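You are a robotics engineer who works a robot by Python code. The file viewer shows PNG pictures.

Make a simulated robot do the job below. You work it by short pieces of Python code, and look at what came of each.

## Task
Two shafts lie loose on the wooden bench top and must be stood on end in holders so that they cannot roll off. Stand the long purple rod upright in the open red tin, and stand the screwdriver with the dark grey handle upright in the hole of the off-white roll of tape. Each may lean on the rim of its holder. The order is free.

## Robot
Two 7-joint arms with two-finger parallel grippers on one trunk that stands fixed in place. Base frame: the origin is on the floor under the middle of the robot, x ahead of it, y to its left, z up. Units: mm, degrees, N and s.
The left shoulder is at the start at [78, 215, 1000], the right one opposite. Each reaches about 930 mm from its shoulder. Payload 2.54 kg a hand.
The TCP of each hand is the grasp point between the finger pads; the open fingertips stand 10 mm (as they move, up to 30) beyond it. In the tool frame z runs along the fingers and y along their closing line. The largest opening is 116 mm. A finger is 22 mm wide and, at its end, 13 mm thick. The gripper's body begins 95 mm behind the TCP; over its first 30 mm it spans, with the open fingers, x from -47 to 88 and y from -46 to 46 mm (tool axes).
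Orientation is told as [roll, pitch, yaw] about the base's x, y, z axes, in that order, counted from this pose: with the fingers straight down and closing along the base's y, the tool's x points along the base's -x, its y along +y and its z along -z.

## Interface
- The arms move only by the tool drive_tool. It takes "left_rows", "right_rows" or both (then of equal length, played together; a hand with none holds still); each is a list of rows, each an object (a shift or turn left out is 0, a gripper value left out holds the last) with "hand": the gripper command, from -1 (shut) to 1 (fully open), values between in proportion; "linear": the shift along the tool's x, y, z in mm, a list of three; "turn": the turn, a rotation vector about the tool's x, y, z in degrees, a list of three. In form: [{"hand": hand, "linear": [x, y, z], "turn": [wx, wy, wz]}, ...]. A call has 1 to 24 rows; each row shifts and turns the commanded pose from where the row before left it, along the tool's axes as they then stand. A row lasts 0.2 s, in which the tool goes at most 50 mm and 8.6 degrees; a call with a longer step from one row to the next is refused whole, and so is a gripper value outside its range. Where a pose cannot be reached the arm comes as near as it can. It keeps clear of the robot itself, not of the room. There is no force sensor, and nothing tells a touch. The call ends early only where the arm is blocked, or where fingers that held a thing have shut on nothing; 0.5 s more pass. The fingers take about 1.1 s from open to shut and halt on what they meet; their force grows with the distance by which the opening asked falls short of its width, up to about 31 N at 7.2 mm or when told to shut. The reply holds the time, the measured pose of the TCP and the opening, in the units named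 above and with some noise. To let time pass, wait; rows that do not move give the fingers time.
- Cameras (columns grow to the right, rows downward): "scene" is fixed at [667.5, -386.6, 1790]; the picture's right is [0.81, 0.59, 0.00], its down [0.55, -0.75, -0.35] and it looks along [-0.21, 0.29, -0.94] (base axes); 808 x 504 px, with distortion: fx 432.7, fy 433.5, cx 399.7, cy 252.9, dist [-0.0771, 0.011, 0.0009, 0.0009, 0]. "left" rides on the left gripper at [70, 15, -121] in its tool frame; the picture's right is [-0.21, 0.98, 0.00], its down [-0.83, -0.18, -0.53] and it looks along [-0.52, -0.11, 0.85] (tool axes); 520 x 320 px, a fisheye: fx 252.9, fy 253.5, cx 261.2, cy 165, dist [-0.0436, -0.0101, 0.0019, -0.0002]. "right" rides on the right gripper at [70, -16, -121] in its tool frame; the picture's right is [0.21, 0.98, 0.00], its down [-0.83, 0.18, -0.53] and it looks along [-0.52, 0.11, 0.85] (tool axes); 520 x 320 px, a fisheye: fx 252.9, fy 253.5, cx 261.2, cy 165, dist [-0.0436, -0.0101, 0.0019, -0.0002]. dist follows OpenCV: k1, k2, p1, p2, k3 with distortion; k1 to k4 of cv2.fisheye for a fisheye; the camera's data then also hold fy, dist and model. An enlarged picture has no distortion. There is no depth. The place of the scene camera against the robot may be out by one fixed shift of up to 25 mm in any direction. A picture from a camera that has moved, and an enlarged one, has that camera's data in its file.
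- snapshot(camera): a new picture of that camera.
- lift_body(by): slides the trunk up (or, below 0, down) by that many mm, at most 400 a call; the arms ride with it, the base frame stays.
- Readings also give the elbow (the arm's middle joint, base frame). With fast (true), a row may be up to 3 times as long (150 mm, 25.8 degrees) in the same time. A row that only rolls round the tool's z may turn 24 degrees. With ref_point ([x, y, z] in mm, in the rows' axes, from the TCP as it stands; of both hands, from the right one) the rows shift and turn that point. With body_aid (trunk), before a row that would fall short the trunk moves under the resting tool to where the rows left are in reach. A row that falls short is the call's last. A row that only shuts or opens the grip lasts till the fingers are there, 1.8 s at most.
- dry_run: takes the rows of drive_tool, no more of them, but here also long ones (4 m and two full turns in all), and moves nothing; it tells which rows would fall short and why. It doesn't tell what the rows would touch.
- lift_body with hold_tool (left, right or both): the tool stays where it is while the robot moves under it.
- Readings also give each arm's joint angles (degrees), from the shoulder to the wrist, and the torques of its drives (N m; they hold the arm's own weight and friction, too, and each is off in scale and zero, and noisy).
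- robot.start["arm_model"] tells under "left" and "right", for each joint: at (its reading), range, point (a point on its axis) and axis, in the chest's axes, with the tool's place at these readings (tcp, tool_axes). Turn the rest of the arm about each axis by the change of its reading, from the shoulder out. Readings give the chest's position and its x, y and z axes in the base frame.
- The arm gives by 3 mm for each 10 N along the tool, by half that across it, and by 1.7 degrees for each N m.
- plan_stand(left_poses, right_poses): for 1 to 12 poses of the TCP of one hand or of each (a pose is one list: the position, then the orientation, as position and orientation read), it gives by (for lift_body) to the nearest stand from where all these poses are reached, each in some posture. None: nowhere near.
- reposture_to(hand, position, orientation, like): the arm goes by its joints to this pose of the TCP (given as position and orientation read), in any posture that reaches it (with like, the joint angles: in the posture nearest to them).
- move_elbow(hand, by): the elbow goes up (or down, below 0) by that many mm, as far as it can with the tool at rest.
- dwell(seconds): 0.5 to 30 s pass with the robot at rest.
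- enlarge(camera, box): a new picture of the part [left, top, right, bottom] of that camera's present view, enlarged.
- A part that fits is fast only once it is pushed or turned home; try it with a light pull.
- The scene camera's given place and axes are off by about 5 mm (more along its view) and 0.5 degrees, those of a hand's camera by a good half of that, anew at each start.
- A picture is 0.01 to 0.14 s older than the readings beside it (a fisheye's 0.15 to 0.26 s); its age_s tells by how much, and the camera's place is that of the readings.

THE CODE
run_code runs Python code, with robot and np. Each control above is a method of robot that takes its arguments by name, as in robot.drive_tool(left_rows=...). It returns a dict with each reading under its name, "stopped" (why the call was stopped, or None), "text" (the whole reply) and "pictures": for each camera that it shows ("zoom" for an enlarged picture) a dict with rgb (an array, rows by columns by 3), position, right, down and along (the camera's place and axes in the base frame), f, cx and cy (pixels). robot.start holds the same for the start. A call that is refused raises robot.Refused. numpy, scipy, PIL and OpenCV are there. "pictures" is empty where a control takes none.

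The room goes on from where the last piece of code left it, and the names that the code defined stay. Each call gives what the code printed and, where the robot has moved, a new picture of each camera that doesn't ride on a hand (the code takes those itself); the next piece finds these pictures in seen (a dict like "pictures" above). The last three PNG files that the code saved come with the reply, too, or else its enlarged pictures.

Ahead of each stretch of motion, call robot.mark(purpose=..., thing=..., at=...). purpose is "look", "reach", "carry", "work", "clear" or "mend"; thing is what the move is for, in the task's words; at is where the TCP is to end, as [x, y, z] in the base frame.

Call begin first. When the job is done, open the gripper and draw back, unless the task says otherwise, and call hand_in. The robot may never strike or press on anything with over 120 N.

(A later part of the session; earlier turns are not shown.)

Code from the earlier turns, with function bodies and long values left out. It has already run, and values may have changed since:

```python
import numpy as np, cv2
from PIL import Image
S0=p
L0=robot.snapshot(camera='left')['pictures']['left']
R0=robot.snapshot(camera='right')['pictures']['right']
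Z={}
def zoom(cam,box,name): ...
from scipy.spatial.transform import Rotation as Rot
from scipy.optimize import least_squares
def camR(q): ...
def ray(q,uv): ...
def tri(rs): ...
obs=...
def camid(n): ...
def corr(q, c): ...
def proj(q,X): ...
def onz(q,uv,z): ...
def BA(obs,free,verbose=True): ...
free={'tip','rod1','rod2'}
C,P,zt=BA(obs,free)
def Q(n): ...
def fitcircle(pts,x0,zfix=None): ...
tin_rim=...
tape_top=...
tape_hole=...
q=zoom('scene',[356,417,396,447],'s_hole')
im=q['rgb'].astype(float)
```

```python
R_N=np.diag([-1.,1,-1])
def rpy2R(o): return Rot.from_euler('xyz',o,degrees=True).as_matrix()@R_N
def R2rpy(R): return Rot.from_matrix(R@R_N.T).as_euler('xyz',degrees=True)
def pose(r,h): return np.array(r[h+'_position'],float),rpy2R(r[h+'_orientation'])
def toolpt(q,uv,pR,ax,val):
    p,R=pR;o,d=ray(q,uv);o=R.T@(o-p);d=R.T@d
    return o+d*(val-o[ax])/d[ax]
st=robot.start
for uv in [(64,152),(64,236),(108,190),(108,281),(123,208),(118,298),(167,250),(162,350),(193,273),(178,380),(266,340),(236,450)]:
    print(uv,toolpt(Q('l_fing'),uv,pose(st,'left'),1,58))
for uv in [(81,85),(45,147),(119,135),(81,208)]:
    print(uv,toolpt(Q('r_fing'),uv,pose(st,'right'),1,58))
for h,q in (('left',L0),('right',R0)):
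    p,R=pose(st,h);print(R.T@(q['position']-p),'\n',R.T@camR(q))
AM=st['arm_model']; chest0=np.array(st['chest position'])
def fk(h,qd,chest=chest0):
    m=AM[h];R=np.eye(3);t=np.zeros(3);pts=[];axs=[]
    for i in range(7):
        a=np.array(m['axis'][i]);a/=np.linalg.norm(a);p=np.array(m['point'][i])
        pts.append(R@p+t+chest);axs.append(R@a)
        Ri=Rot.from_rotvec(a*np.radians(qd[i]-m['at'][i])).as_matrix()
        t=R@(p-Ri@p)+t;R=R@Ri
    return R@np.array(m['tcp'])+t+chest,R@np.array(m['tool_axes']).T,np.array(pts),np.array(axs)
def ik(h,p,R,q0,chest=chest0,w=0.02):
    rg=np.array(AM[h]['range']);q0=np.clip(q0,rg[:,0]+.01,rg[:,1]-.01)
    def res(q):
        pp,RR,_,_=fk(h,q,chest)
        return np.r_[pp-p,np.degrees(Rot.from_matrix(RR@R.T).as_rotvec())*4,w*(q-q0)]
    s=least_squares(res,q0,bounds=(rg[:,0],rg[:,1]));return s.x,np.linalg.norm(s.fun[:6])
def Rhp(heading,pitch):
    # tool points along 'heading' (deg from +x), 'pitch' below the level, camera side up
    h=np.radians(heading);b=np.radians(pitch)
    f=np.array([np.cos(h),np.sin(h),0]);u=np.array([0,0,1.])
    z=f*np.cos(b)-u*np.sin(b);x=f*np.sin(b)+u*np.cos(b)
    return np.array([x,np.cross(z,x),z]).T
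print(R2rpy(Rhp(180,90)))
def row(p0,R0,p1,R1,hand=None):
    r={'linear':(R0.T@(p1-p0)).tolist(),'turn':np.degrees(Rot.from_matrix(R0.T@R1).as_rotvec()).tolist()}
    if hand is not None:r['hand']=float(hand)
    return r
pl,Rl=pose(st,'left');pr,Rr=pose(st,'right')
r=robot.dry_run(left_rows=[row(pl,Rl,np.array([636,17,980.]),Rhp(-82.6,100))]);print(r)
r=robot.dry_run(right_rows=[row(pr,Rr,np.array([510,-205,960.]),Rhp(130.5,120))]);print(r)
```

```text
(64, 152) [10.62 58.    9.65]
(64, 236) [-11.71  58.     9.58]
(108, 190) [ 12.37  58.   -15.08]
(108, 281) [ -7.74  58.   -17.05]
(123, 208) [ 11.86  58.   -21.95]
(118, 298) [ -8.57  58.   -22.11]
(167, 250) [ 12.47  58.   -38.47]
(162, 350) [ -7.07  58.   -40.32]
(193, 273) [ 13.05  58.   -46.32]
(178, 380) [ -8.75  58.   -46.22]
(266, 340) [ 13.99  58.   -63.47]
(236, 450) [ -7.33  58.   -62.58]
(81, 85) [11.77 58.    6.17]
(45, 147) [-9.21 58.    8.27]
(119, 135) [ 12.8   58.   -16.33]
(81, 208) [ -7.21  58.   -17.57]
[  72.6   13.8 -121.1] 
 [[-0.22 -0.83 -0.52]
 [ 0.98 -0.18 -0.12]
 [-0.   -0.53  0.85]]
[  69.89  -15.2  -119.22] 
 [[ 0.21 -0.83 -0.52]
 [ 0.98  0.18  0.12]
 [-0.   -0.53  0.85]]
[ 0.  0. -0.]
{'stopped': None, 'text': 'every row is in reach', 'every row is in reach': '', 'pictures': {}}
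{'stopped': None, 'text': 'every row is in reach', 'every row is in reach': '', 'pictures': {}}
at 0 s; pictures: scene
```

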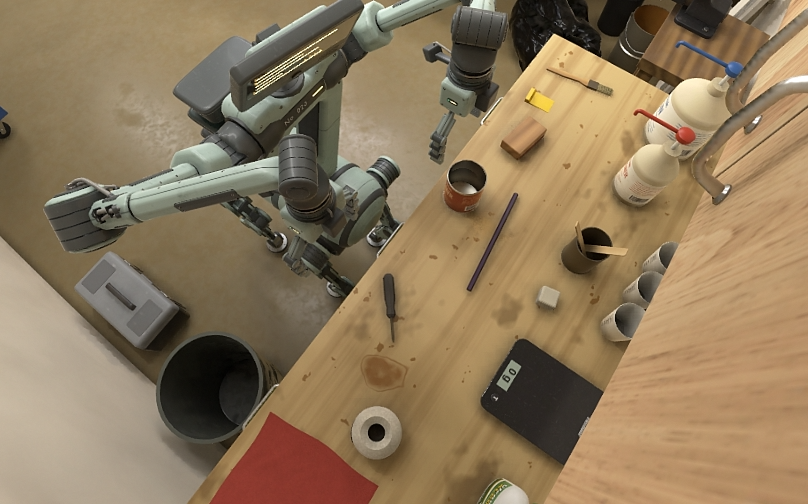

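```python
def slerp(R0,R1,s): return R0@Rot.from_rotvec(Rot.from_matrix(R0.T@R1).as_rotvec()*s).as_matrix()
def bez(P,s):
    P=[np.array(p,float) for p in P]
    while len(P)>1: P=[a*(1-s)+b*s for a,b in zip(P[:-1],P[1:])]
    return P[0]
def sstep(s,a=0,b=1):
    t=np.clip((s-a)/(b-a),0,1);return t*t*(3-2*t)
def sample(f,vl=30,va=7.5,nmin=2,ramp=2):
    ss=np.linspace(0,1,301);PR=[f(s) for s in ss]
    c=np.r_[0,np.cumsum([max(np.linalg.norm(b[0]-a[0])/vl,np.degrees(Rot.from_matrix(a[1].T@b[1]).magnitude())/va,1e-9) for a,b in zip(PR[:-1],PR[1:])])]
    n=nmin
    while True:
        w=np.array([min(1,(i+1)/(ramp+1),(n-i)/(ramp+1)) for i in range(n)])
        if w.sum()>=c[-1]:break
        n+=1
    u=np.r_[0,np.cumsum(w)]/w.sum()*c[-1]
    return [f(s) for s in np.interp(u,c,ss)]
def rows_of(PR,hand=None):
    out=[]
    for i,(a,b) in enumerate(zip(PR[:-1],PR[1:])):
        out.append(row(a[0],a[1],b[0],b[1],hand(i,len(PR)-1) if callable(hand) else hand))
    return out
def sim(h,PR,q,every=3,chest=chest0):
    q=np.array(q,float)
    for i,(p,R) in enumerate(PR):
        q,e=ik(h,p,R,q,chest)
        if i%every==0 or i==len(PR)-1 or e>1:
            pts=fk(h,q,chest)[2];print(i,np.round(p),np.round(q),round(e,1),'elbow',np.round(pts[3]),'wrist',np.round(pts[5]))
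    return q
def hw(w): return w/58-1
rodA,rodB=P['rod1'],P['rod2'];a=(rodB-rodA);a[2]=0;Lrod=np.linalg.norm(a);a/=Lrod
hd=np.degrees(np.arctan2(a[1],a[0]));print(hd,Lrod)
Rg=Rhp(hd,98);g=rodA+a*150-Rg[:,2]*26;pre=g-Rg[:,2]*60
PR1=sample(lambda s:(bez([pl,pre+[-30,0,150],pre],s),slerp(Rl,Rg,sstep(s,-.3,.95)-sstep(0,-.3,.95)*(1-s))))
q=sim('left',PR1,st['left_joint angles']);print(robot.dry_run(left_rows=rows_of(PR1))['text'])
q=sim('left',[(g,Rg)],q)
for psi in (-82.6,-60):
    Rp=Rhp(psi,8);top=np.array([513,100,1130.])
    PR2=sample(lambda s:(bez([g,g+[0,0,240],top],s),slerp(Rg,Rp,sstep(s,.05,1))))
    q2=sim('left',PR2,q);Rp2=Rhp(psi,16);low=np.array([518,62,1018.]);sim('left',[(low,Rp2),(low-Rp2[:,2]*120,Rp2)],q2)
    print(robot.dry_run(left_rows=rows_of([PR1[0],PR1[5],PR1[10],PR1[-1]]+PR2+[(low,Rp2),(low-Rp2[:,2]*120,Rp2)]))['text'])
print('right')
for beta,psi in ((30,60),(30,30),(40,60)):
    Rg2=Rhp(130.5,90+beta);g2=np.array([509,-203.5,870.])-Rg2[:,2]*22;pre2=g2+[0,0,70]
    PR3=sample(lambda s:(bez([pr,pre2+[0,0,80],pre2],s),slerp(Rr,Rg2,s)))
    q=sim('right',PR3+[(g2,Rg2)],st['right_joint angles'],20)
    Rp=Rhp(psi,beta);low=np.array([662.6,-451.4,858+118])-Rp[:,2]*22;top=low+[0,0,105]
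    PR4=sample(lambda s:(bez([g2,g2+[0,0,220],top+[-30,50,20],top],s),slerp(Rg2,Rp,sstep(s,.05,1))))
    sim('right',PR4+[(low,Rp)],q,4)
    print(beta,psi,robot.dry_run(right_rows=rows_of([PR3[0],PR3[-1]]+PR4[::2]+[PR4[-1],(low,Rp),(low-Rp[:,2]*100,Rp)]))['text'])
QS=corr(S0,C[0])
for z in (1300,1400,1500): print(onz(QS,(560,480),z),onz(QS,(700,210),z))
print('cup',onz(QS,(579,256),858),onz(QS,(577,222),1010),onz(QS,(626,251),1000))
```

```text
-82.5725060070527 269.9384737654197
0 [ 480.   51. 1126.] [ 128.   20.  -84.   77.  -57.  115. -114.] 0.0 elbow [ 339.  320. 1208.] wrist [ 480.   51. 1361.]
3 [ 511.   40. 1117.] [ 128.   17.  -88.   71.  -59.  113. -105.] 0.0 elbow [ 345.  298. 1210.] wrist [ 508.   35. 1352.]
6 [ 546.   28. 1100.] [128.  12. -93.  64. -61. 111. -90.] 0.0 elbow [ 352.  270. 1210.] wrist [ 541.   16. 1334.]
9 [ 576.   19. 1076.] [126.   8. -98.  58. -62. 110. -73.] 0.0 elbow [ 360.  244. 1203.] wrist [ 571.   -1. 1310.]
12 [ 603.   11. 1042.] [ 124.    4. -102.   52.  -62.  108.  -56.] 0.0 elbow [ 371.  220. 1189.] wrist [ 602.  -16. 1275.]
15 [631.   6. 977.] [ 118.    1. -107.   49.  -63.  103.  -39.] 0.0 elbow [ 388.  203. 1159.] wrist [ 635.  -26. 1210.]
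17 [638.   5. 949.] [ 116.    1. -108.   50.  -64.  101.  -37.] 0.0 elbow [ 394.  204. 1147.] wrist [ 642.  -27. 1182.]
every row is in reach
0 [637.  14. 890.] [ 112.    4. -110.   58.  -66.   94.  -34.] 0.0 elbow [ 403.  225. 1127.] wrist [ 641.  -19. 1123.]
0 [637.  14. 890.] [ 112.    4. -110.   58.  -66.   94.  -34.] 0.0 elbow [ 403.  225. 1127.] wrist [ 641.  -19. 1123.]
3 [634.  15. 949.] [ 116.    5. -108.   54.  -64.   99.  -36.] 0.0 elbow [ 393.  225. 1150.] wrist [ 638.  -10. 1183.]
6 [ 622.   24. 1027.] [120.  17. -99.  62. -57.  93. -36.] 0.0 elbow [ 373.  298. 1168.] wrist [ 615.   75. 1257.]
9 [ 604.   36. 1073.] [118.  31. -91.  73. -50.  81. -35.] 0.0 elbow [ 350.  382. 1144.] wrist [ 587.  170. 1265.]
12 [ 581.   52. 1104.] [111.  45. -83.  86. -42.  67. -38.] 0.0 elbow [ 319.  451. 1095.] wrist [ 555.  248. 1232.]
15 [ 537.   83. 1127.] [ 99.  60. -73. 100. -28.  52. -48.] 0.0 elbow [ 266.  509. 1035.] wrist [ 507.  312. 1172.]
17 [ 513.  100. 1130.] [ 97.  65. -71. 105. -24.  50. -50.] 0.0 elbow [ 240.  526. 1025.] wrist [ 483.  331. 1163.]
0 [ 518.   62. 1018.] [ 92.  63. -78. 110. -33.  44. -52.] 0.0 elbow [ 253.  520. 1009.] wrist [ 489.  286. 1083.]
1 [ 503.  176. 1051.] [ 93.  75. -74. 105. -25.  61. -59.] 0.0 elbow [ 187.  549. 1010.] wrist [ 474.  400. 1116.]
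every row is in reach
0 [637.  14. 890.] [ 112.    4. -110.   58.  -66.   94.  -34.] 0.0 elbow [ 403.  225. 1127.] wrist [ 641.  -19. 1123.]
3 [635.  15. 946.] [ 116.    4. -108.   55.  -64.   98.  -36.] 0.0 elbow [ 393.  225. 1150.] wrist [ 637.  -11. 1180.]
6 [ 623.   23. 1022.] [ 122.   17. -101.   65.  -59.   91.  -30.] 0.0 elbow [ 369.  299. 1175.] wrist [ 602.   63. 1253.]
9 [ 607.   34. 1067.] [122.  32. -95.  80. -57.  76. -23.] 0.0 elbow [ 338.  386. 1161.] wrist [ 556.  146. 1267.]
12 [ 587.   48. 1098.] [119.  47. -90.  96. -57.  58. -18.] 0.0 elbow [ 298.  458. 1124.] wrist [ 505.  215. 1241.]
15 [ 555.   70. 1121.] [115.  62. -87. 112. -57.  36. -14.] 0.0 elbow [ 244.  515. 1077.] wrist [ 448.  268. 1191.]
18 [ 513.  100. 1130.] [112.  73. -85. 122. -54.  28. -15.] 0.0 elbow [ 189.  545. 1047.] wrist [ 397.  302. 1163.]
0 [ 518.   62. 1018.] [109.  69. -96. 127. -74.  22.  -4.] 0.0 elbow [ 213.  536. 1045.] wrist [ 405.  258. 1083.]
1 [ 460.  162. 1051.] [114.  89. -91. 130. -47.  37. -27.] 0.0 elbow [ 100.  566. 1010.] wrist [ 347.  358. 1116.]
every row is in reach
right
0 [ 413. -248. 1103.] [ -16.  134.   50.   99.  -42.  104. -139.] 0.0 elbow [ 159. -454. 1241.] wrist [ 413. -248. 1338.]
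11 [ 502. -195.  889.] [-42. 147.  52. 121. -84.  82. -56.] 0.0 elbow [ 287. -391. 1217.] wrist [ 426. -106. 1093.]
0 [ 502. -195.  889.] [-42. 147.  52. 121. -84.  82. -56.] 0.0 elbow [ 287. -391. 1217.] wrist [ 426. -106. 1093.]
4 [ 510. -210.  976.] [-35. 143.  56. 113. -76.  89. -66.] 0.0 elbow [ 252. -411. 1230.] wrist [ 437. -129. 1184.]
8 [ 543. -270. 1056.] [-34. 132.  59.  93. -63.  93. -74.] 0.0 elbow [ 223. -460. 1201.] wrist [ 489. -264. 1285.]
12 [ 578. -334. 1088.] [-38. 126.  61.  74. -51.  93. -74.] 0.0 elbow [ 219. -487. 1166.] wrist [ 523. -414. 1302.]
16 [ 615. -402. 1100.] [-46. 122.  64.  55. -37.  91. -71.] 0.0 elbow [ 228. -501. 1132.] wrist [ 538. -551. 1264.]
20 [ 653. -468. 1092.] [-58. 126.  67.  32. -24.  95. -73.] 0.0 elbow [ 267. -488. 1108.] wrist [ 551. -644. 1210.]
21 [ 653. -468.  987.] [-65. 117.  66.  47. -22.  83. -79.] 0.0 elbow [ 238. -518. 1064.] wrist [ 551. -644. 1105.]
30 60 every row is in reach
0 [ 413. -248. 1103.] [ -16.  134.   50.   99.  -42.  104. -139.] 0.0 elbow [ 159. -454. 1241.] wrist [ 413. -248. 1338.]
11 [ 502. -195.  889.] [-42. 147.  52. 121. -84.  82. -56.] 0.0 elbow [ 287. -391. 1217.] wrist [ 426. -106. 1093.]
0 [ 502. -195.  889.] [-42. 147.  52. 121. -84.  82. -56.] 0.0 elbow [ 287. -391. 1217.] wrist [ 426. -106. 1093.]
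4 [ 509. -209.  976.] [-35. 143.  56. 114. -76.  89. -65.] 0.0 elbow [ 251. -411. 1231.] wrist [ 435. -128. 1183.]
8 [ 538. -262. 1052.] [-31. 132.  58. 100. -68.  90. -64.] 0.0 elbow [ 213. -462. 1206.] wrist [ 464. -242. 1274.]
12 [ 566. -316. 1083.] [-31. 123.  59.  90. -62.  85. -55.] 0.0 elbow [ 190. -499. 1168.] wrist [ 474. -358. 1295.]
16 [ 596. -371. 1097.] [-32. 114.  59.  84. -58.  75. -44.] 0.0 elbow [ 169. -527. 1127.] wrist [ 469. -459. 1274.]
20 [ 632. -437. 1098.] [-35. 106.  58.  80. -54.  62. -32.] 0.0 elbow [ 152. -544. 1088.] wrist [ 463. -539. 1225.]
23 [ 646. -461.  987.] [-44.  99.  54.  85. -52.  48. -38.] 0.0 elbow [ 135. -556. 1043.] wrist [ 470. -563. 1105.]
30 30 every row is in reach
0 [ 413. -248. 1103.] [ -16.  134.   50.   99.  -42.  104. -139.] 0.0 elbow [ 159. -454. 1241.] wrist [ 413. -248. 1338.]
12 [ 500. -193.  887.] [-52. 147.  62. 124. -96.  96. -48.] 0.0 elbow [ 321. -389. 1179.] wrist [ 402.  -78. 1067.]
0 [ 500. -193.  887.] [-52. 147.  62. 124. -96.  96. -48.] 0.0 elbow [ 321. -389. 1179.] wrist [ 402.  -78. 1067.]
4 [ 508. -207.  974.] [-44. 143.  67. 118. -88. 100. -58.] 0.0 elbow [ 285. -412. 1200.] wrist [ 414.  -99. 1160.]
8 [ 541. -267. 1056.] [-42. 132.  72.  98. -77. 101. -66.] 0.0 elbow [ 248. -460. 1181.] wrist [ 473. -223. 1276.]
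12 [ 577. -331. 1089.] [-45. 127.  75.  77. -65.  99. -67.] 0.0 elbow [ 239. -483. 1154.] wrist [ 519. -372. 1313.]
16 [ 616. -400. 1102.] [-52. 124.  78.  55. -53.  97. -65.] 0.0 elbow [ 248. -491. 1129.] wrist [ 545. -518. 1292.]
20 [ 654. -466. 1095.] [-61. 131.  81.  25. -43. 102. -70.] 0.0 elbow [ 292. -465. 1116.] wrist [ 564. -622. 1246.]
21 [ 654. -466.  990.] [-66. 119.  74.  46. -37.  87. -72.] 0.0 elbow [ 251. -509. 1071.] wrist [ 564. -622. 1141.]
40 60 every row is in reach
[ 848.25 -358.09 1300.  ] [ 850.32   20.65 1300.  ]
[ 812.37 -366.89 1400.  ] [ 814.01  -66.76 1400.  ]
[ 776.48 -375.69 1500.  ] [ 777.69 -154.17 1500.  ]
cup [815.83 117.49 858.  ] [ 756.24   94.42 1010.  ] [ 866.96  103.28 1000.  ]
at 0 s; pictures: scene
```

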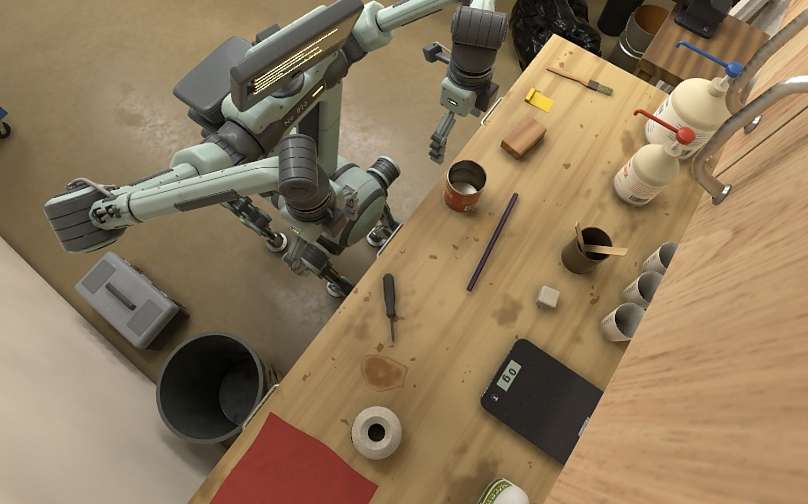

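```python
def show(r,h):
    print(r['stopped'],'t',r['time_s'],r[h+'_position'],r[h+'_orientation'],'w',r[h+'_gripper_width'],'\n q',r[h+'_joint angles'],'\n tau',r[h+'_joint torques'],'elbow',r[h+'_elbow'],'chest',r['chest position'])
Rg=Rhp(hd,90);g=rodA+a*155+[0,0,26];pre=g+[0,0,55]
PR1=sample(lambda s:(bez([pl,pre+[-20,0,150],pre],s),slerp(Rl,Rg,s)))
robot.mark(purpose='reach',thing='long purple rod',at=g.tolist())
last=robot.drive_tool(left_rows=rows_of(PR1,lambda i,n:hw(116+(36-116)*min(1,(i+1)/8))))
show(last,'left');print(pre,R2rpy(Rg),last['pictures'].keys())
L1=robot.snapshot(camera='left')['pictures']['left'];Z['l1']=L1;poseL1=pose(last,'left')
Image.fromarray(L1['rgb']).resize((1040,640),Image.LANCZOS).save('l1.png')
zoom('left',[170,60,350,240],'l1_c')
```

```text
None t 3.5 [635.4, 11.5, 944.5] [0.1, 0.0, 97.2] w 35.8 
 q [120.9, 6.8, -116.2, 58.8, -52.7, 89.3, -38.2] 
 tau [19.37, 3.34, 6.27, -4.01, -0.09, -0.15, 0.07] elbow [382.8, 239.6, 1173.9] chest [48.2, -0.9, 1000.2]
[636.68  12.16 945.3 ] [ 0.    0.   97.43] dict_keys([])
l1_c (520, 520, 3) {'position': array([ 629.3,  -60.3, 1067.9]), 'right': array([-1.  ,  0.09,  0.  ]), 'down': array([0.08, 0.84, 0.53]), 'along': array([ 0.05,  0.53, -0.85]), 'f': 644.8, 'cx': 263.7, 'cy': 307.1, 'age_s': 0.247}
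at 4 s; pictures: scene, l1.png, l1_c.png
```

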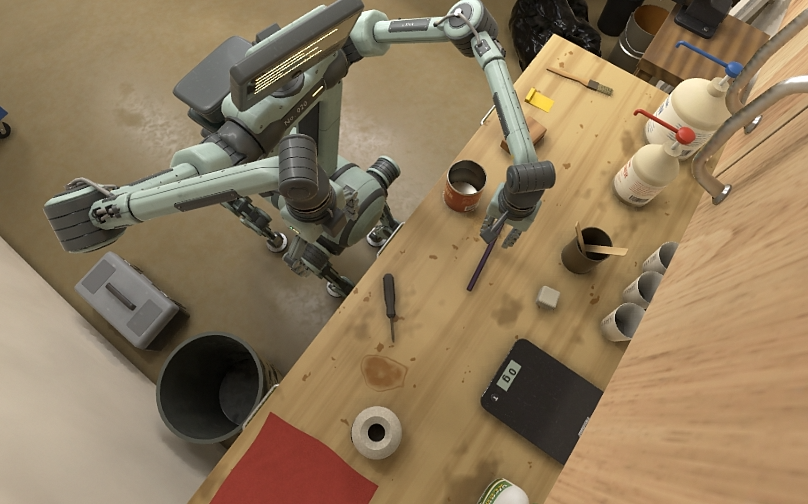

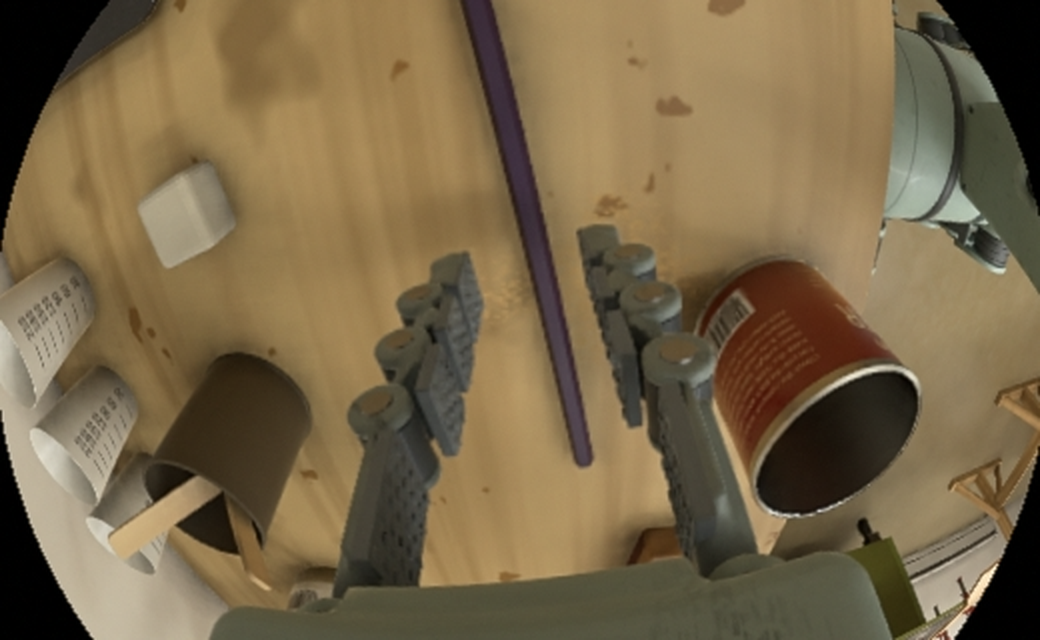

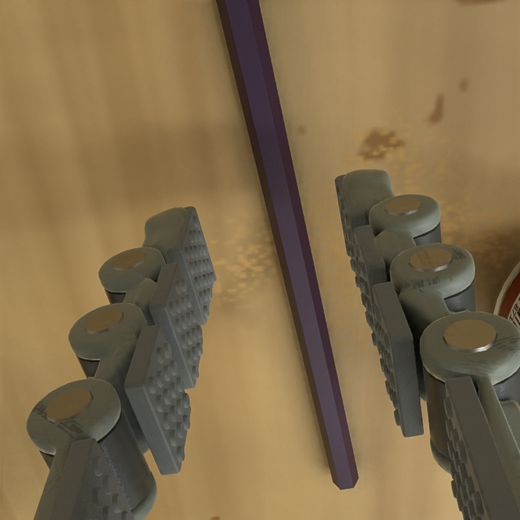

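```python
zoom('left',[185,0,385,130],'l1_t')
zoom('left',[335,115,475,270],'l1_tin')
zoom('left',[135,165,305,300],'l1_b')
```

```text
l1_t (520, 520, 3) {'position': array([ 629.3,  -60.3, 1067.9]), 'right': array([-1.  ,  0.09,  0.  ]), 'down': array([0.08, 0.84, 0.53]), 'along': array([ 0.05,  0.53, -0.85]), 'f': 491.7, 'cx': 187.1, 'cy': 515.4, 'age_s': 0.247}
l1_tin (520, 520, 3) {'position': array([ 629.3,  -60.3, 1067.9]), 'right': array([-1.  ,  0.09,  0.  ]), 'down': array([0.08, 0.84, 0.53]), 'along': array([ 0.05,  0.53, -0.85]), 'f': 485.2, 'cx': -147.2, 'cy': 166.8, 'age_s': 0.247}
l1_b (520, 520, 3) {'position': array([ 629.3,  -60.3, 1067.9]), 'right': array([-1.  ,  0.09,  0.  ]), 'down': array([0.08, 0.84, 0.53]), 'along': array([ 0.05,  0.53, -0.85]), 'f': 622.9, 'cx': 396.8, 'cy': 47.9, 'age_s': 0.247}
at 4 s; pictures: l1_t.png, l1_tin.png, l1_b.png
```

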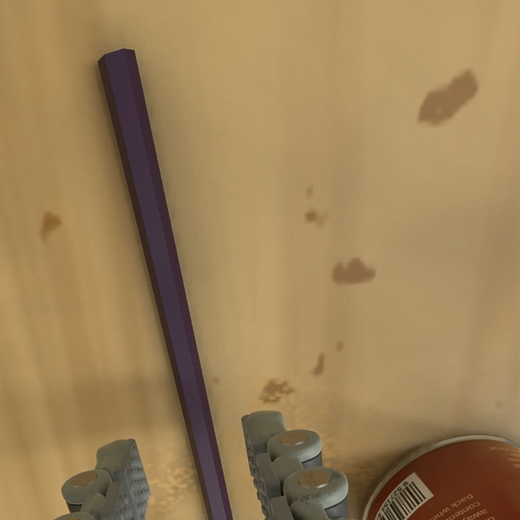

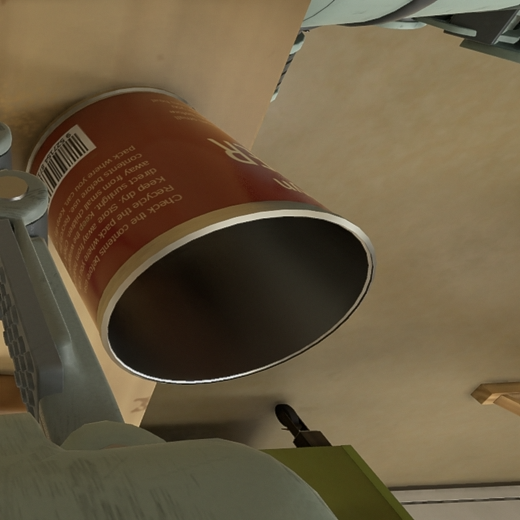

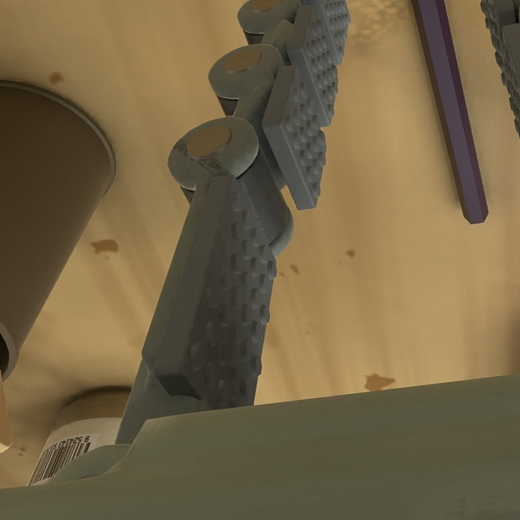

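```python
obs['E']['l1_t']=(448,98);obs['F']['l1_t']=(353,272);obs['G']['l1_t']=(50,224);obs['H']['l1_t']=(277,390);obs['I']['l1_b']=(351,253)
obs['M']={'l1_t':(312,216),'l_tin':(96,346),'s_rod':(237,329)}
obs['N']={'l1_t':(319,364),'l_tin':(177,323),'s_rod':(284,247)}
obs['rod1']['l1_b']=(476,216);obs['rod2']['l1_t']=(116,56)
C,P,zt=BA(obs,free)
for uv,y in [((194,206),-17.9),((216,279),-17.9),((336,177),17.9)]:
    print(uv,toolpt(Q('l1_c'),uv,poseL1,1,y),toolpt(Q('l1_c'),uv,poseL1,0,11),toolpt(Q('l1_c'),uv,poseL1,0,-11))
print('open',toolpt(Q('l_fing'),(64,152),pose(st,'left'),0,11),toolpt(Q('l_fing'),(64,236),pose(st,'left'),0,-11))
for uv in [(98,61),(134,50),(103,54),(123,48)]: print(onz(Q('l1_t'),uv,zt+5.5),onz(Q('l1_t'),uv,zt+11))
tin_rim['l1_tin']=[(98,325),(376,258),(185,385),(285,208),(170,240),(300,358)]
print(fitcircle(tin_rim,[490,100,42,950]))
p,R=poseL1;print(R.T@(L1['position']-p))
```

```text
[[-4.68 14.7   1.53 -0.37  0.31  0.27]
 [-0.42  0.67 -1.99 -0.05 -0.01 -0.2 ]
 [ 0.69 -3.89 -0.71  0.28  0.19 -0.25]] 
table 857.0875809196918 +- 2.694524176606605 pt sd [1.34 1.44]
A [ 476.88 -250.46  857.09] {'s_sd': [0.4, 0.6], 'r_sd': [-0.1, -0.3], 'l_sd': [0.3, -0.6]}
B [ 446.77 -249.5   857.09] {'s_sd': [0.1, -0.0], 'r_sd': [-0.5, -0.4], 'l_sd': [0.6, -0.1]}
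C [ 563.12 -316.91  857.09] {'s_sd': [-0.8, -0.3], 'r_sd': [0.4, 0.7], 'l_sd': [-0.3, 0.7]}
D [ 633.88 -296.19  857.09] {'r_sd': [0.0, 0.0], 'l_sd': [-0.0, -0.0]}
E [540.46 -83.19 857.09] {'s_rod': [0.0, 0.8], 'l_tin': [0.2, 0.2], 'l1_t': [0.4, 0.2]}
F [567.28 -32.98 857.09] {'s_rod': [-0.2, 0.1], 'l_tin': [-0.5, -0.0], 'l1_t': [-0.2, 0.4]}
G [681.16 -59.17 857.09] {'s_rod': [0.4, -0.9], 'l_tin': [-0.3, 0.7], 'l1_t': [0.1, -0.3]}
H [596.34  11.58 857.09] {'s_rod': [-0.1, 0.1], 'l_tin': [-0.3, -0.4], 'l1_t': [-0.3, 0.3]}
I [676.12 194.51 857.09] {'s_rod': [-0.8, -0.5], 'l_tin': [0.3, -1.1], 'l1_b': [-1.9, -0.3]}
J [ 477.06 -113.02  857.09] {'s_rod': [1.7, 0.3], 'l_sd': [-0.6, -0.8]}
K [ 595.37 -477.34  857.09] {'s_tape': [-0.9, -0.2], 'l_tape': [1.1, 1.2]}
L [ 533.7  -312.45  857.09] {'s_sd': [0.1, 0.0], 'r_sd': [0.3, -0.2], 'l_sd': [-0.3, 0.4]}
tip [ 581.69 -293.43  868.93] {'s_sd': [0.4, 0.0], 'r_sd': [-0.0, 0.0], 'l_sd': [-0.3, -0.4]}
rod1 [612.14 164.94 864.63] {'s_rod': [-0.1, -0.9], 'l_tin': [-0.8, -0.5], 'l1_b': [-0.8, 0.1]}
rod2 [ 648.46 -101.97  862.79] {'s_rod': [-0.0, 0.3], 'l_tin': [1.6, 0.6], 'l1_t': [0.5, -0.3]}
M [583.81 -53.39 857.09] {'l1_t': [0.8, -0.4], 'l_tin': [0.8, 0.7], 's_rod': [0.6, 0.0]}
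N [578.34   1.86 857.09] {'l1_t': [0.1, 0.6], 'l_tin': [-0.4, -0.2], 's_rod': [-0.0, 0.6]}
(194, 206) [  7.69 -17.9   33.44] [ 11.   -16.18  25.15] [-11.   -27.6   80.31]
(216, 279) [-15.6  -17.9   34.26] [ 11.    -7.81 -14.76] [-11.   -16.16  25.79]
(336, 177) [ 35.3   17.9  -35.59] [11.   19.89 25.46] [-11.    21.7   80.74]
open [11.   59.19 13.53] [-11.    58.65  11.99]
[ 654.48 -101.27  862.59] [ 653.82 -100.2   868.09]
[ 642.82 -102.85  862.59] [ 642.47 -101.73  868.09]
[ 652.62 -102.76  862.59] [ 652.01 -101.65  868.09]
[ 646.17 -103.6   862.59] [ 645.73 -102.46  868.09]
(array([509.45,  82.84,  44.49, 953.03]), np.float64(1.6815588546541207))
[  70.47   15.27 -123.37]
at 4 s; pictures: none, as the robot has not moved
```

```python
chestN=np.array([48,0,1000.])
print('fk',fk('left',st['left_joint angles'],chestN)[0],fk('left',last['left_joint angles'],chestN)[0])
def dirs(q,R,uv):
    d=R.T@ray(q,uv)[1];return d/d[2]
q0=corr(L0,C[1])
A1=dirs(Q('l_fing'),Rl,(64,152));A2=dirs(Q('l_fing'),Rl,(64,236))
B1=dirs(q0,Rl,(344/2-.25,305/2-.25));B2=dirs(q0,Rl,(367/2-.25,357/2-.25))
D=116/((A1+A2-B1-B2)[1]/2);print('open depth',D,A1*D,A2*D,B1*D,B2*D)
c1=dirs(Q('l1_c'),Rg,(194,206));c2=dirs(Q('l1_c'),Rg,(216,279));c3=dirs(Q('l1_c'),Rg,(336,177))
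D2=D*(A1+A2+B1+B2)[0]/4/((c1+c2)[0]/2);print('now depth',D2,35.8/(c3-c1)[1],c1*D2,c2*D2,c3*D2)
cam=Q('l1_c')['position'];print('cam above table',cam[2]-zt)
mid=cam+Rg@(np.array([(c1+c2)[0]/2,(c1+c3)[1]/2,1])*D2);print('tip mid',mid)
rodA,rodB=P['rod1'].copy(),P['rod2'].copy();a=(rodB-rodA);a[2]=0;Lrod=np.linalg.norm(a);a/=Lrod;print(np.degrees(np.arctan2(a[1],a[0])),Lrod,rodA+a*155)
```

```text
fk [ 479.15   49.87 1125.54] [635.78  11.46 944.55]
open depth 133.1198943141703 [-60.55  44.5  133.12] [-82.92  44.48 133.12] [-60.7  -71.56 133.12] [-81.2  -71.46 133.12]
now depth 151.88793492556226 149.49022769560776 [-60.43 -31.39 151.89] [-82.26 -31.31 151.89] [-60.47   4.99 151.89]
cam above table 212.85681671318935
tip mid [633.54  11.62 918.06]
-82.25154157006683 269.36991985124536 [633.04  11.35 864.63]
at 4 s; pictures: none, as the robot has not moved
```

```python
cur={'left':(np.array([635.5,11.3,945.3]),Rg.copy())}
def go(h,f,hand=None,extra=[],**k):
    global last
    PR=sample(f,**k);rows=rows_of(PR,hand)+extra
    last=robot.drive_tool(**{h+'_rows':rows});cur[h]=PR[-1];show(last,h);print('cmd',PR[-1][0],R2rpy(PR[-1][1]),len(rows))
    return last
def line(h,p1,R1=None):
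    p0,R0=cur[h];R1=R0 if R1 is None else R1
    return lambda s:(bez([p0,p1],s),slerp(R0,R1,s))
def snap(h,name):
    q=robot.snapshot(camera=h)['pictures'][h];Z[name]=q
    Image.fromarray(q['rgb']).resize((1040,640),Image.LANCZOS).save(name+'.png');return q
gL=cur['left'][0]+[-0.5,-0.1,-61]
robot.mark(purpose='reach',thing='long purple rod',at=gL.tolist())
go('left',line('left',gL),extra=[{'hand':-1}],vl=20)
snap('left','l2');zoom('left',[205,80,325,200],'l2_c')
```

```text
None t 5.6 [633.8, 11.9, 891.5] [-0.3, -0.3, 96.7] w 18.9 
 q [117.4, 8.2, -117.4, 63.9, -55.8, 83.5, -36.2] 
 tau [12.39, 1.74, 3.32, -1.85, 0.08, -0.49, 0.53] elbow [392.9, 248.7, 1152.8] chest [46.6, 1.0, 1000.9]
cmd [635.   11.2 884.3] [ 0.    0.   97.43] 7
l2_c (520, 520, 3) {'position': array([ 628. ,  -61.5, 1012.7]), 'right': array([-0.99,  0.1 , -0.01]), 'down': array([0.08, 0.84, 0.54]), 'along': array([ 0.06,  0.53, -0.84]), 'f': 1024.3, 'cx': 242.5, 'cy': 371.1, 'age_s': 0.232}
at 6 s; pictures: scene, l2.png, l2_c.png
```

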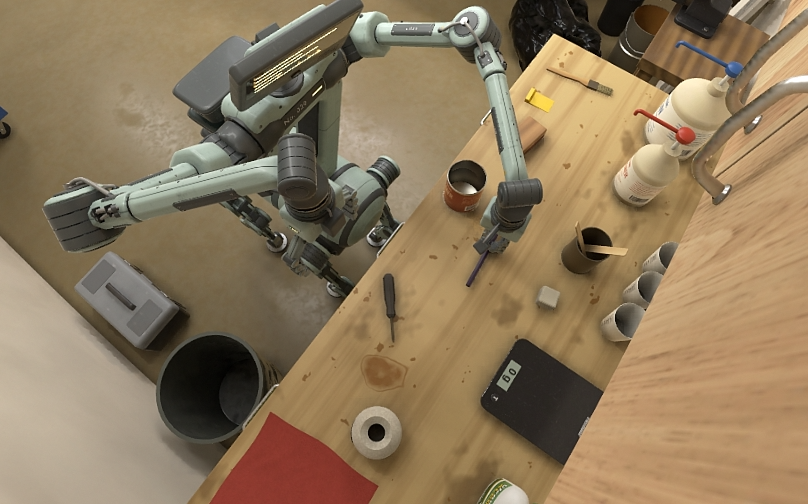

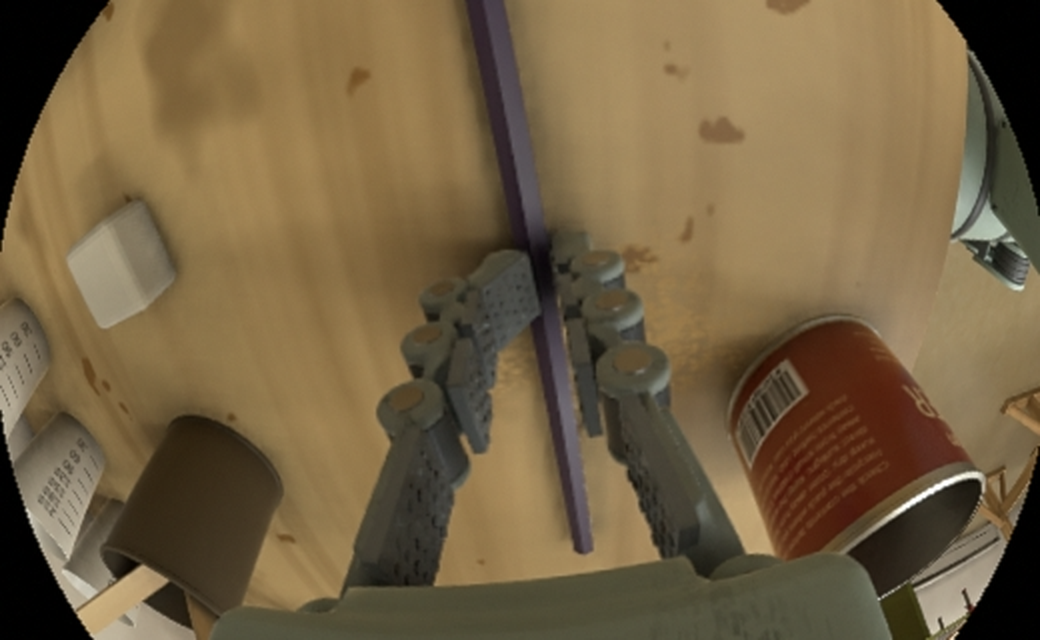

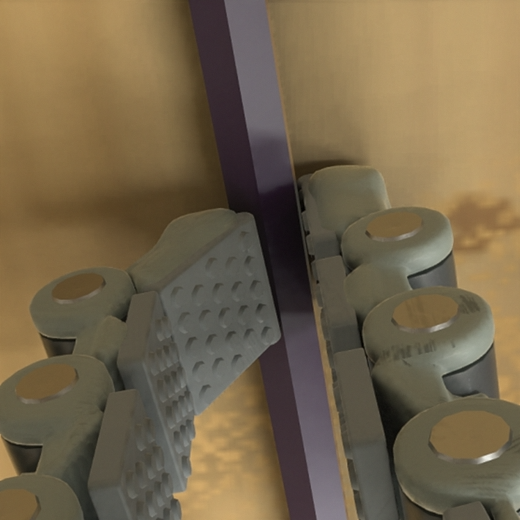

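```python
p2,R2=pose(last,'left');print('fk',fk('left',last['left_joint angles'],chestN)[0])
for uv,x in [((250,213),-60.5),((280,341),-82.2),((300,178),-60.5)]:
    d=dirs(Q('l2_c'),R2,uv);print(uv,d*x/d[0],Q('l2_c')['position']+R2@(d*x/d[0]))
for k in 'EFGHMNI': print(k,proj(Q('l2'),P[k])*2+.5)
zoom('left',[165,0,415,150],'l2_t')
zoom('scene',[465,215,545,275],'s_g')
```

```text
fk [636.18  11.8  889.83]
(250, 213) [-60.5  -12.49 142.4 ] [634.36   0.33 872.73]
(280, 341) [-82.2  -12.26 140.56] [631.58  21.84 874.68]
(300, 178) [-60.5   -4.44 152.11] [626.4   -0.56 862.98]
E [[786.87  -4.53]]
F [[721.33 129.84]]
G [[360.4   81.08]]
H [[638.77 256.34]]
M [[672.11  68.33]]
N [[688.9  227.94]]
I [[486.55 559.35]]
l2_t (520, 520, 3) {'position': array([ 628. ,  -61.5, 1012.7]), 'right': array([-0.99,  0.1 , -0.01]), 'down': array([0.08, 0.84, 0.54]), 'along': array([ 0.06,  0.53, -0.84]), 'f': 367.2, 'cx': 182.1, 'cy': 451.5, 'age_s': 0.232}
s_g (507, 808, 3) {'position': array([ 667.5, -386.6, 1790. ]), 'right': array([0.81, 0.59, 0.  ]), 'down': array([ 0.55, -0.75, -0.35]), 'along': array([-0.21,  0.29, -0.94]), 'f': 3625.8, 'cx': -483.9, 'cy': 320.4, 'age_s': 0.042}
at 6 s; pictures: l2_t.png, s_g.png
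```

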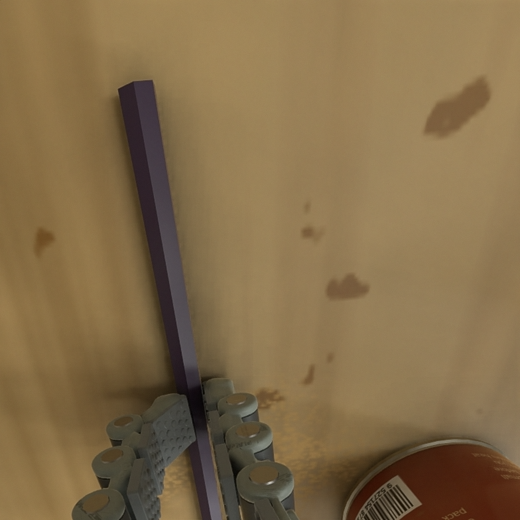

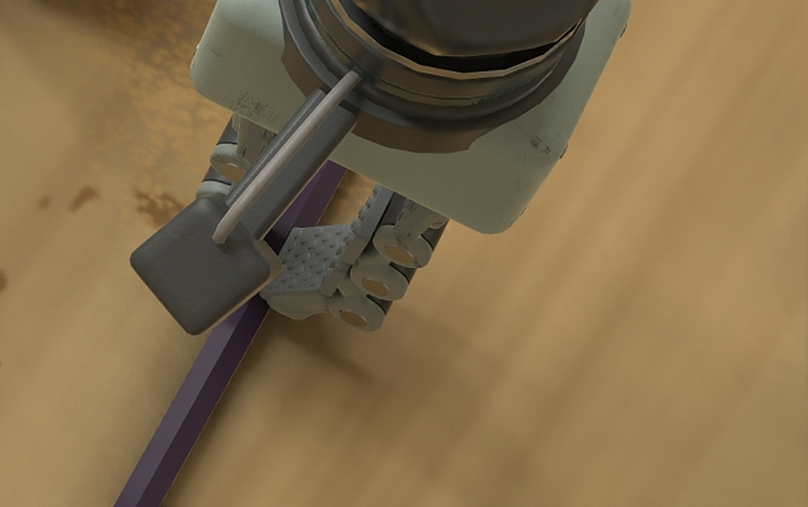

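```python
gL=cur['left'][0]+[-1,0,7.5]
robot.mark(purpose='mend',thing='long purple rod',at=gL.tolist())
go('left',line('left',gL),hand=hw(32),extra=[{'hand':hw(32)}],vl=20)
print('fk',fk('left',last['left_joint angles'],chestN)[0])
snap('left','l3');zoom('left',[205,80,325,200],'l3_c');zoom('scene',[465,215,545,275],'s_g')
```

```text
None t 6.6 [633.5, 11.6, 892.3] [0.1, -0.1, 97.5] w 31.3 
 q [117.5, 8.4, -117.3, 64.2, -55.5, 83.6, -35.4] 
 tau [19.3, 3.2, 6.48, -4.06, 0.0, -0.17, 0.15] elbow [389.7, 247.2, 1154.3] chest [48.1, -0.0, 1000.4]
cmd [634.   11.2 891.8] [ 0.    0.   97.43] 3
fk [634.05  11.65 890.57]
l3_c (520, 520, 3) {'position': array([ 628.6,  -60.7, 1012.6]), 'right': array([-1.  ,  0.09,  0.  ]), 'down': array([0.07, 0.84, 0.53]), 'along': array([ 0.05,  0.53, -0.85]), 'f': 1024.3, 'cx': 242.5, 'cy': 371.1, 'age_s': 0.237}
s_g (507, 808, 3) {'position': array([ 667.5, -386.6, 1790. ]), 'right': array([0.81, 0.59, 0.  ]), 'down': array([ 0.55, -0.75, -0.35]), 'along': array([-0.21,  0.29, -0.94]), 'f': 3625.8, 'cx': -483.9, 'cy': 320.4, 'age_s': 0.046}
at 7 s; pictures: scene, l3.png, l3_c.png, s_g.png
```

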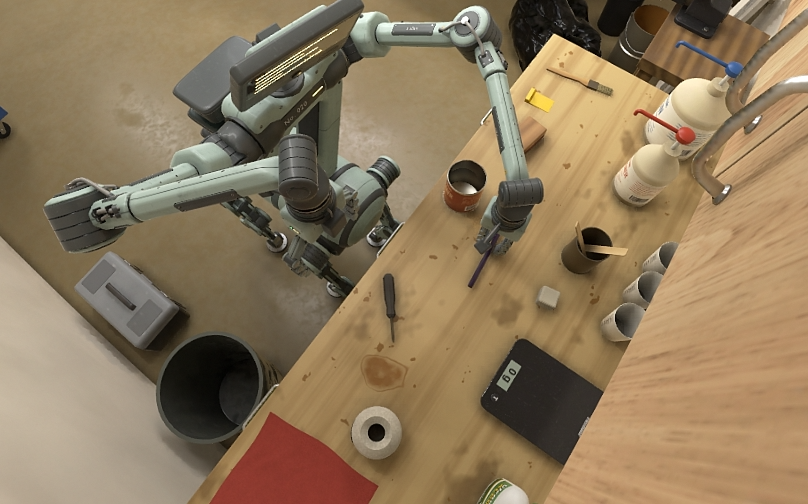

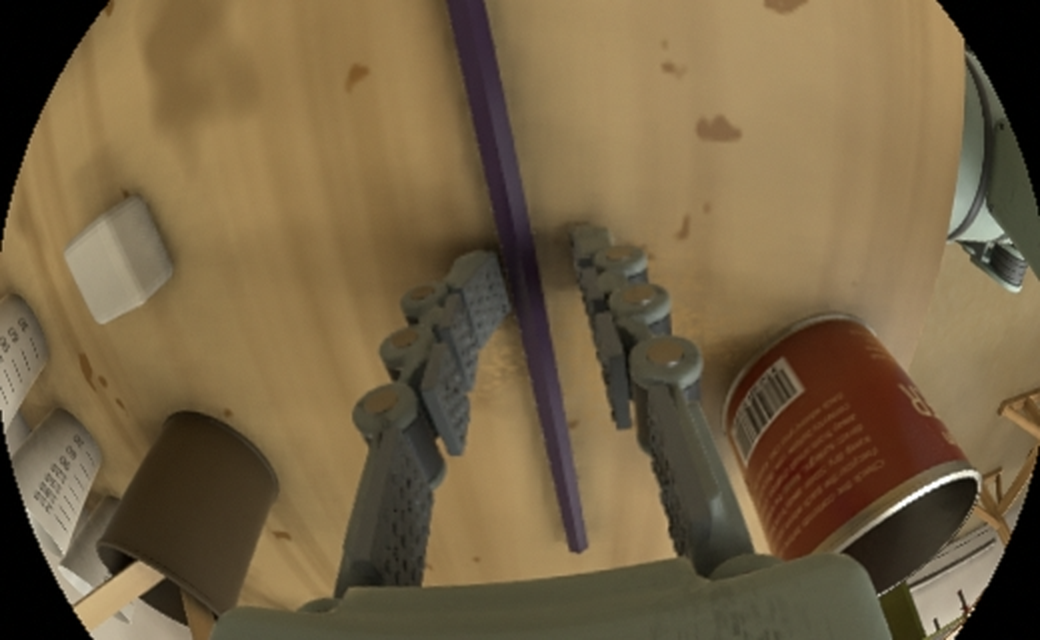

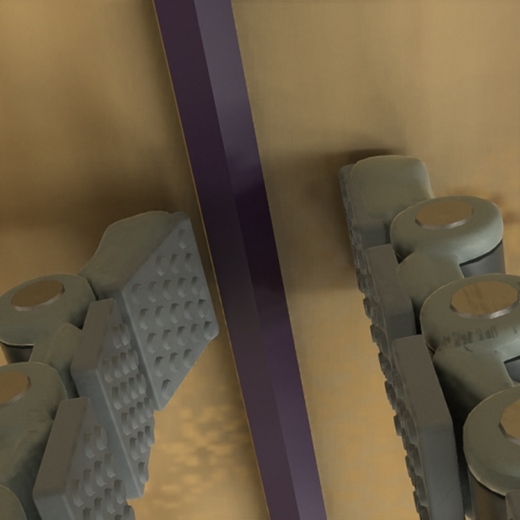

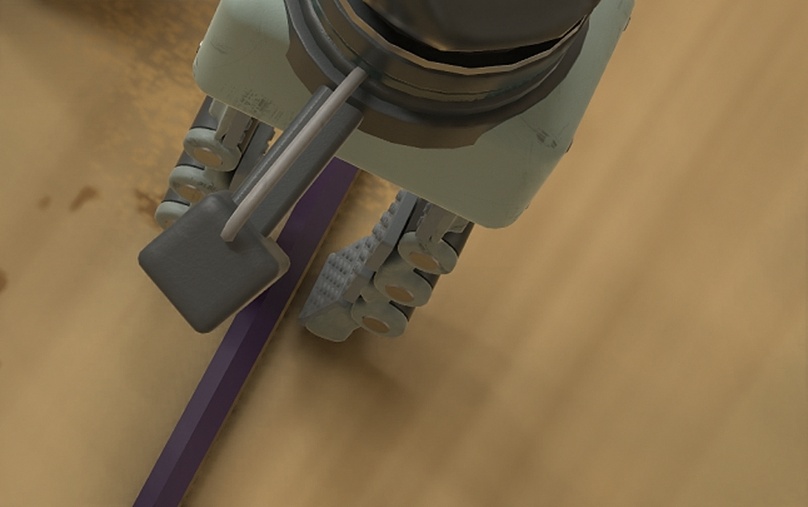

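```python
gL=cur['left'][0]+[0.5,0,4]
robot.mark(purpose='mend',thing='long purple rod',at=gL.tolist())
go('left',line('left',gL),vl=20,nmin=1,ramp=0)
print('fk',fk('left',last['left_joint angles'],chestN)[0])
zoom('left',[205,80,325,200],'l4_c');zoom('scene',[465,215,545,275],'s_g')
```

```text
None t 7.2 [635.0, 10.4, 897.5] [0.1, 0.0, 97.6] w 31.3 
 q [117.7, 8.1, -117.0, 63.5, -55.3, 84.1, -35.5] 
 tau [19.18, 2.43, 6.37, -4.01, -0.04, -0.14, 0.13] elbow [390.3, 248.6, 1156.0] chest [48.1, -0.0, 1000.4]
cmd [634.5  11.2 895.8] [ 0.    0.   97.43] 1
fk [634.88   9.75 895.74]
l4_c (520, 520, 3) {'position': array([ 629. ,  -63.6, 1017.5]), 'right': array([-1.  ,  0.08,  0.  ]), 'down': array([0.07, 0.84, 0.53]), 'along': array([ 0.05,  0.53, -0.85]), 'f': 1024.3, 'cx': 242.5, 'cy': 371.1, 'age_s': 0.239}
s_g (507, 808, 3) {'position': array([ 667.5, -386.6, 1790. ]), 'right': array([0.81, 0.59, 0.  ]), 'down': array([ 0.55, -0.75, -0.35]), 'along': array([-0.21,  0.29, -0.94]), 'f': 3625.8, 'cx': -483.9, 'cy': 320.4, 'age_s': 0.049}
at 7 s; pictures: scene, l4_c.png, s_g.png
```

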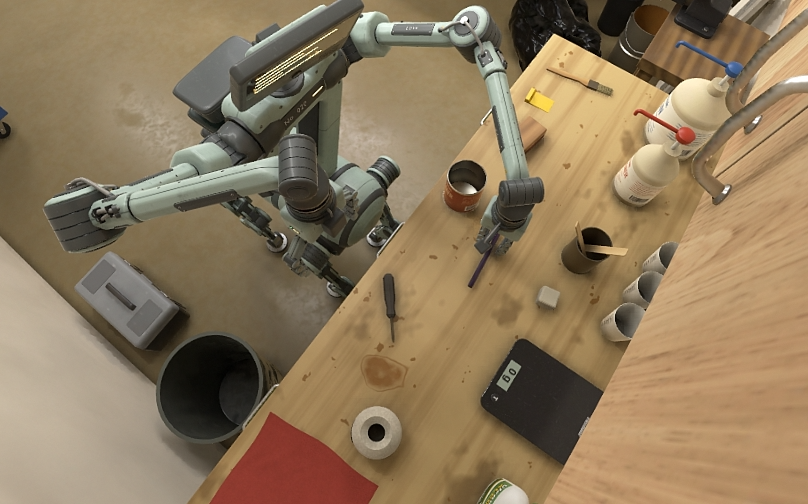

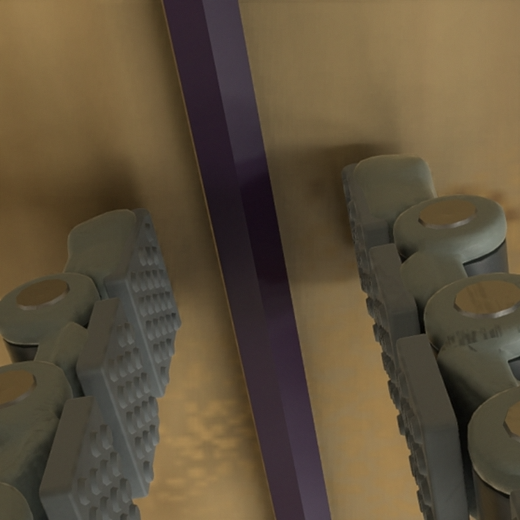

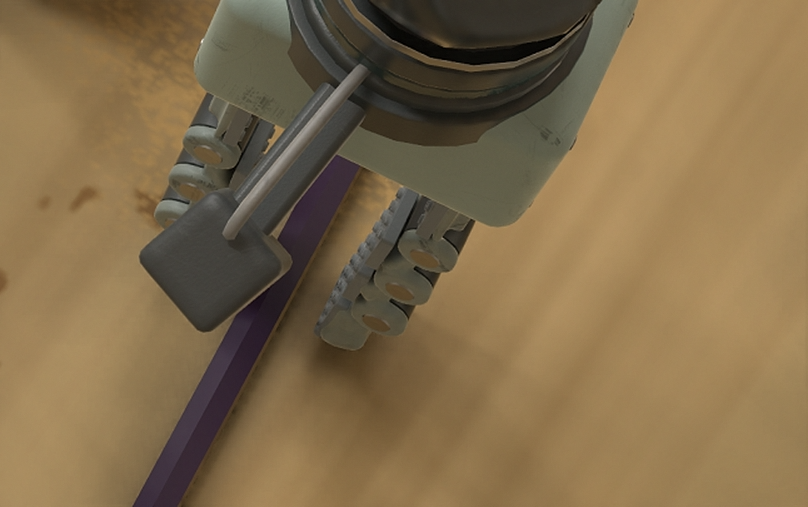

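```python
gL=cur['left'][0]+[0.7,0,-3.6]
robot.mark(purpose='reach',thing='long purple rod',at=gL.tolist())
go('left',line('left',gL),extra=[{'hand':-1}],vl=20,nmin=1,ramp=0)
print('fk',fk('left',last['left_joint angles'],chestN)[0])
snap('left','l5');zoom('left',[205,80,325,200],'l5_c');zoom('scene',[465,215,545,275],'s_g')
```

```text
None t 8.3 [635.9, 11.4, 891.3] [0.1, -0.1, 97.6] w 11.8 
 q [117.3, 8.2, -117.2, 63.5, -55.6, 83.8, -35.6] 
 tau [19.17, 2.56, 6.26, -4.04, 0.01, -0.15, 0.16] elbow [392.8, 248.4, 1152.5] chest [48.1, -0.0, 1000.4]
cmd [635.2  11.2 892.2] [ 0.    0.   97.43] 2
fk [636.46  11.68 891.11]
l5_c (520, 520, 3) {'position': array([ 630. ,  -61.1, 1012.1]), 'right': array([-1.  ,  0.08,  0.  ]), 'down': array([0.07, 0.84, 0.54]), 'along': array([ 0.04,  0.53, -0.84]), 'f': 1024.3, 'cx': 242.5, 'cy': 371.1, 'age_s': 0.244}
s_g (507, 808, 3) {'position': array([ 667.5, -386.6, 1790. ]), 'right': array([0.81, 0.59, 0.  ]), 'down': array([ 0.55, -0.75, -0.35]), 'along': array([-0.21,  0.29, -0.94]), 'f': 3625.8, 'cx': -483.9, 'cy': 320.4, 'age_s': 0.02}
at 8 s; pictures: scene, l5.png, l5_c.png, s_g.png
```

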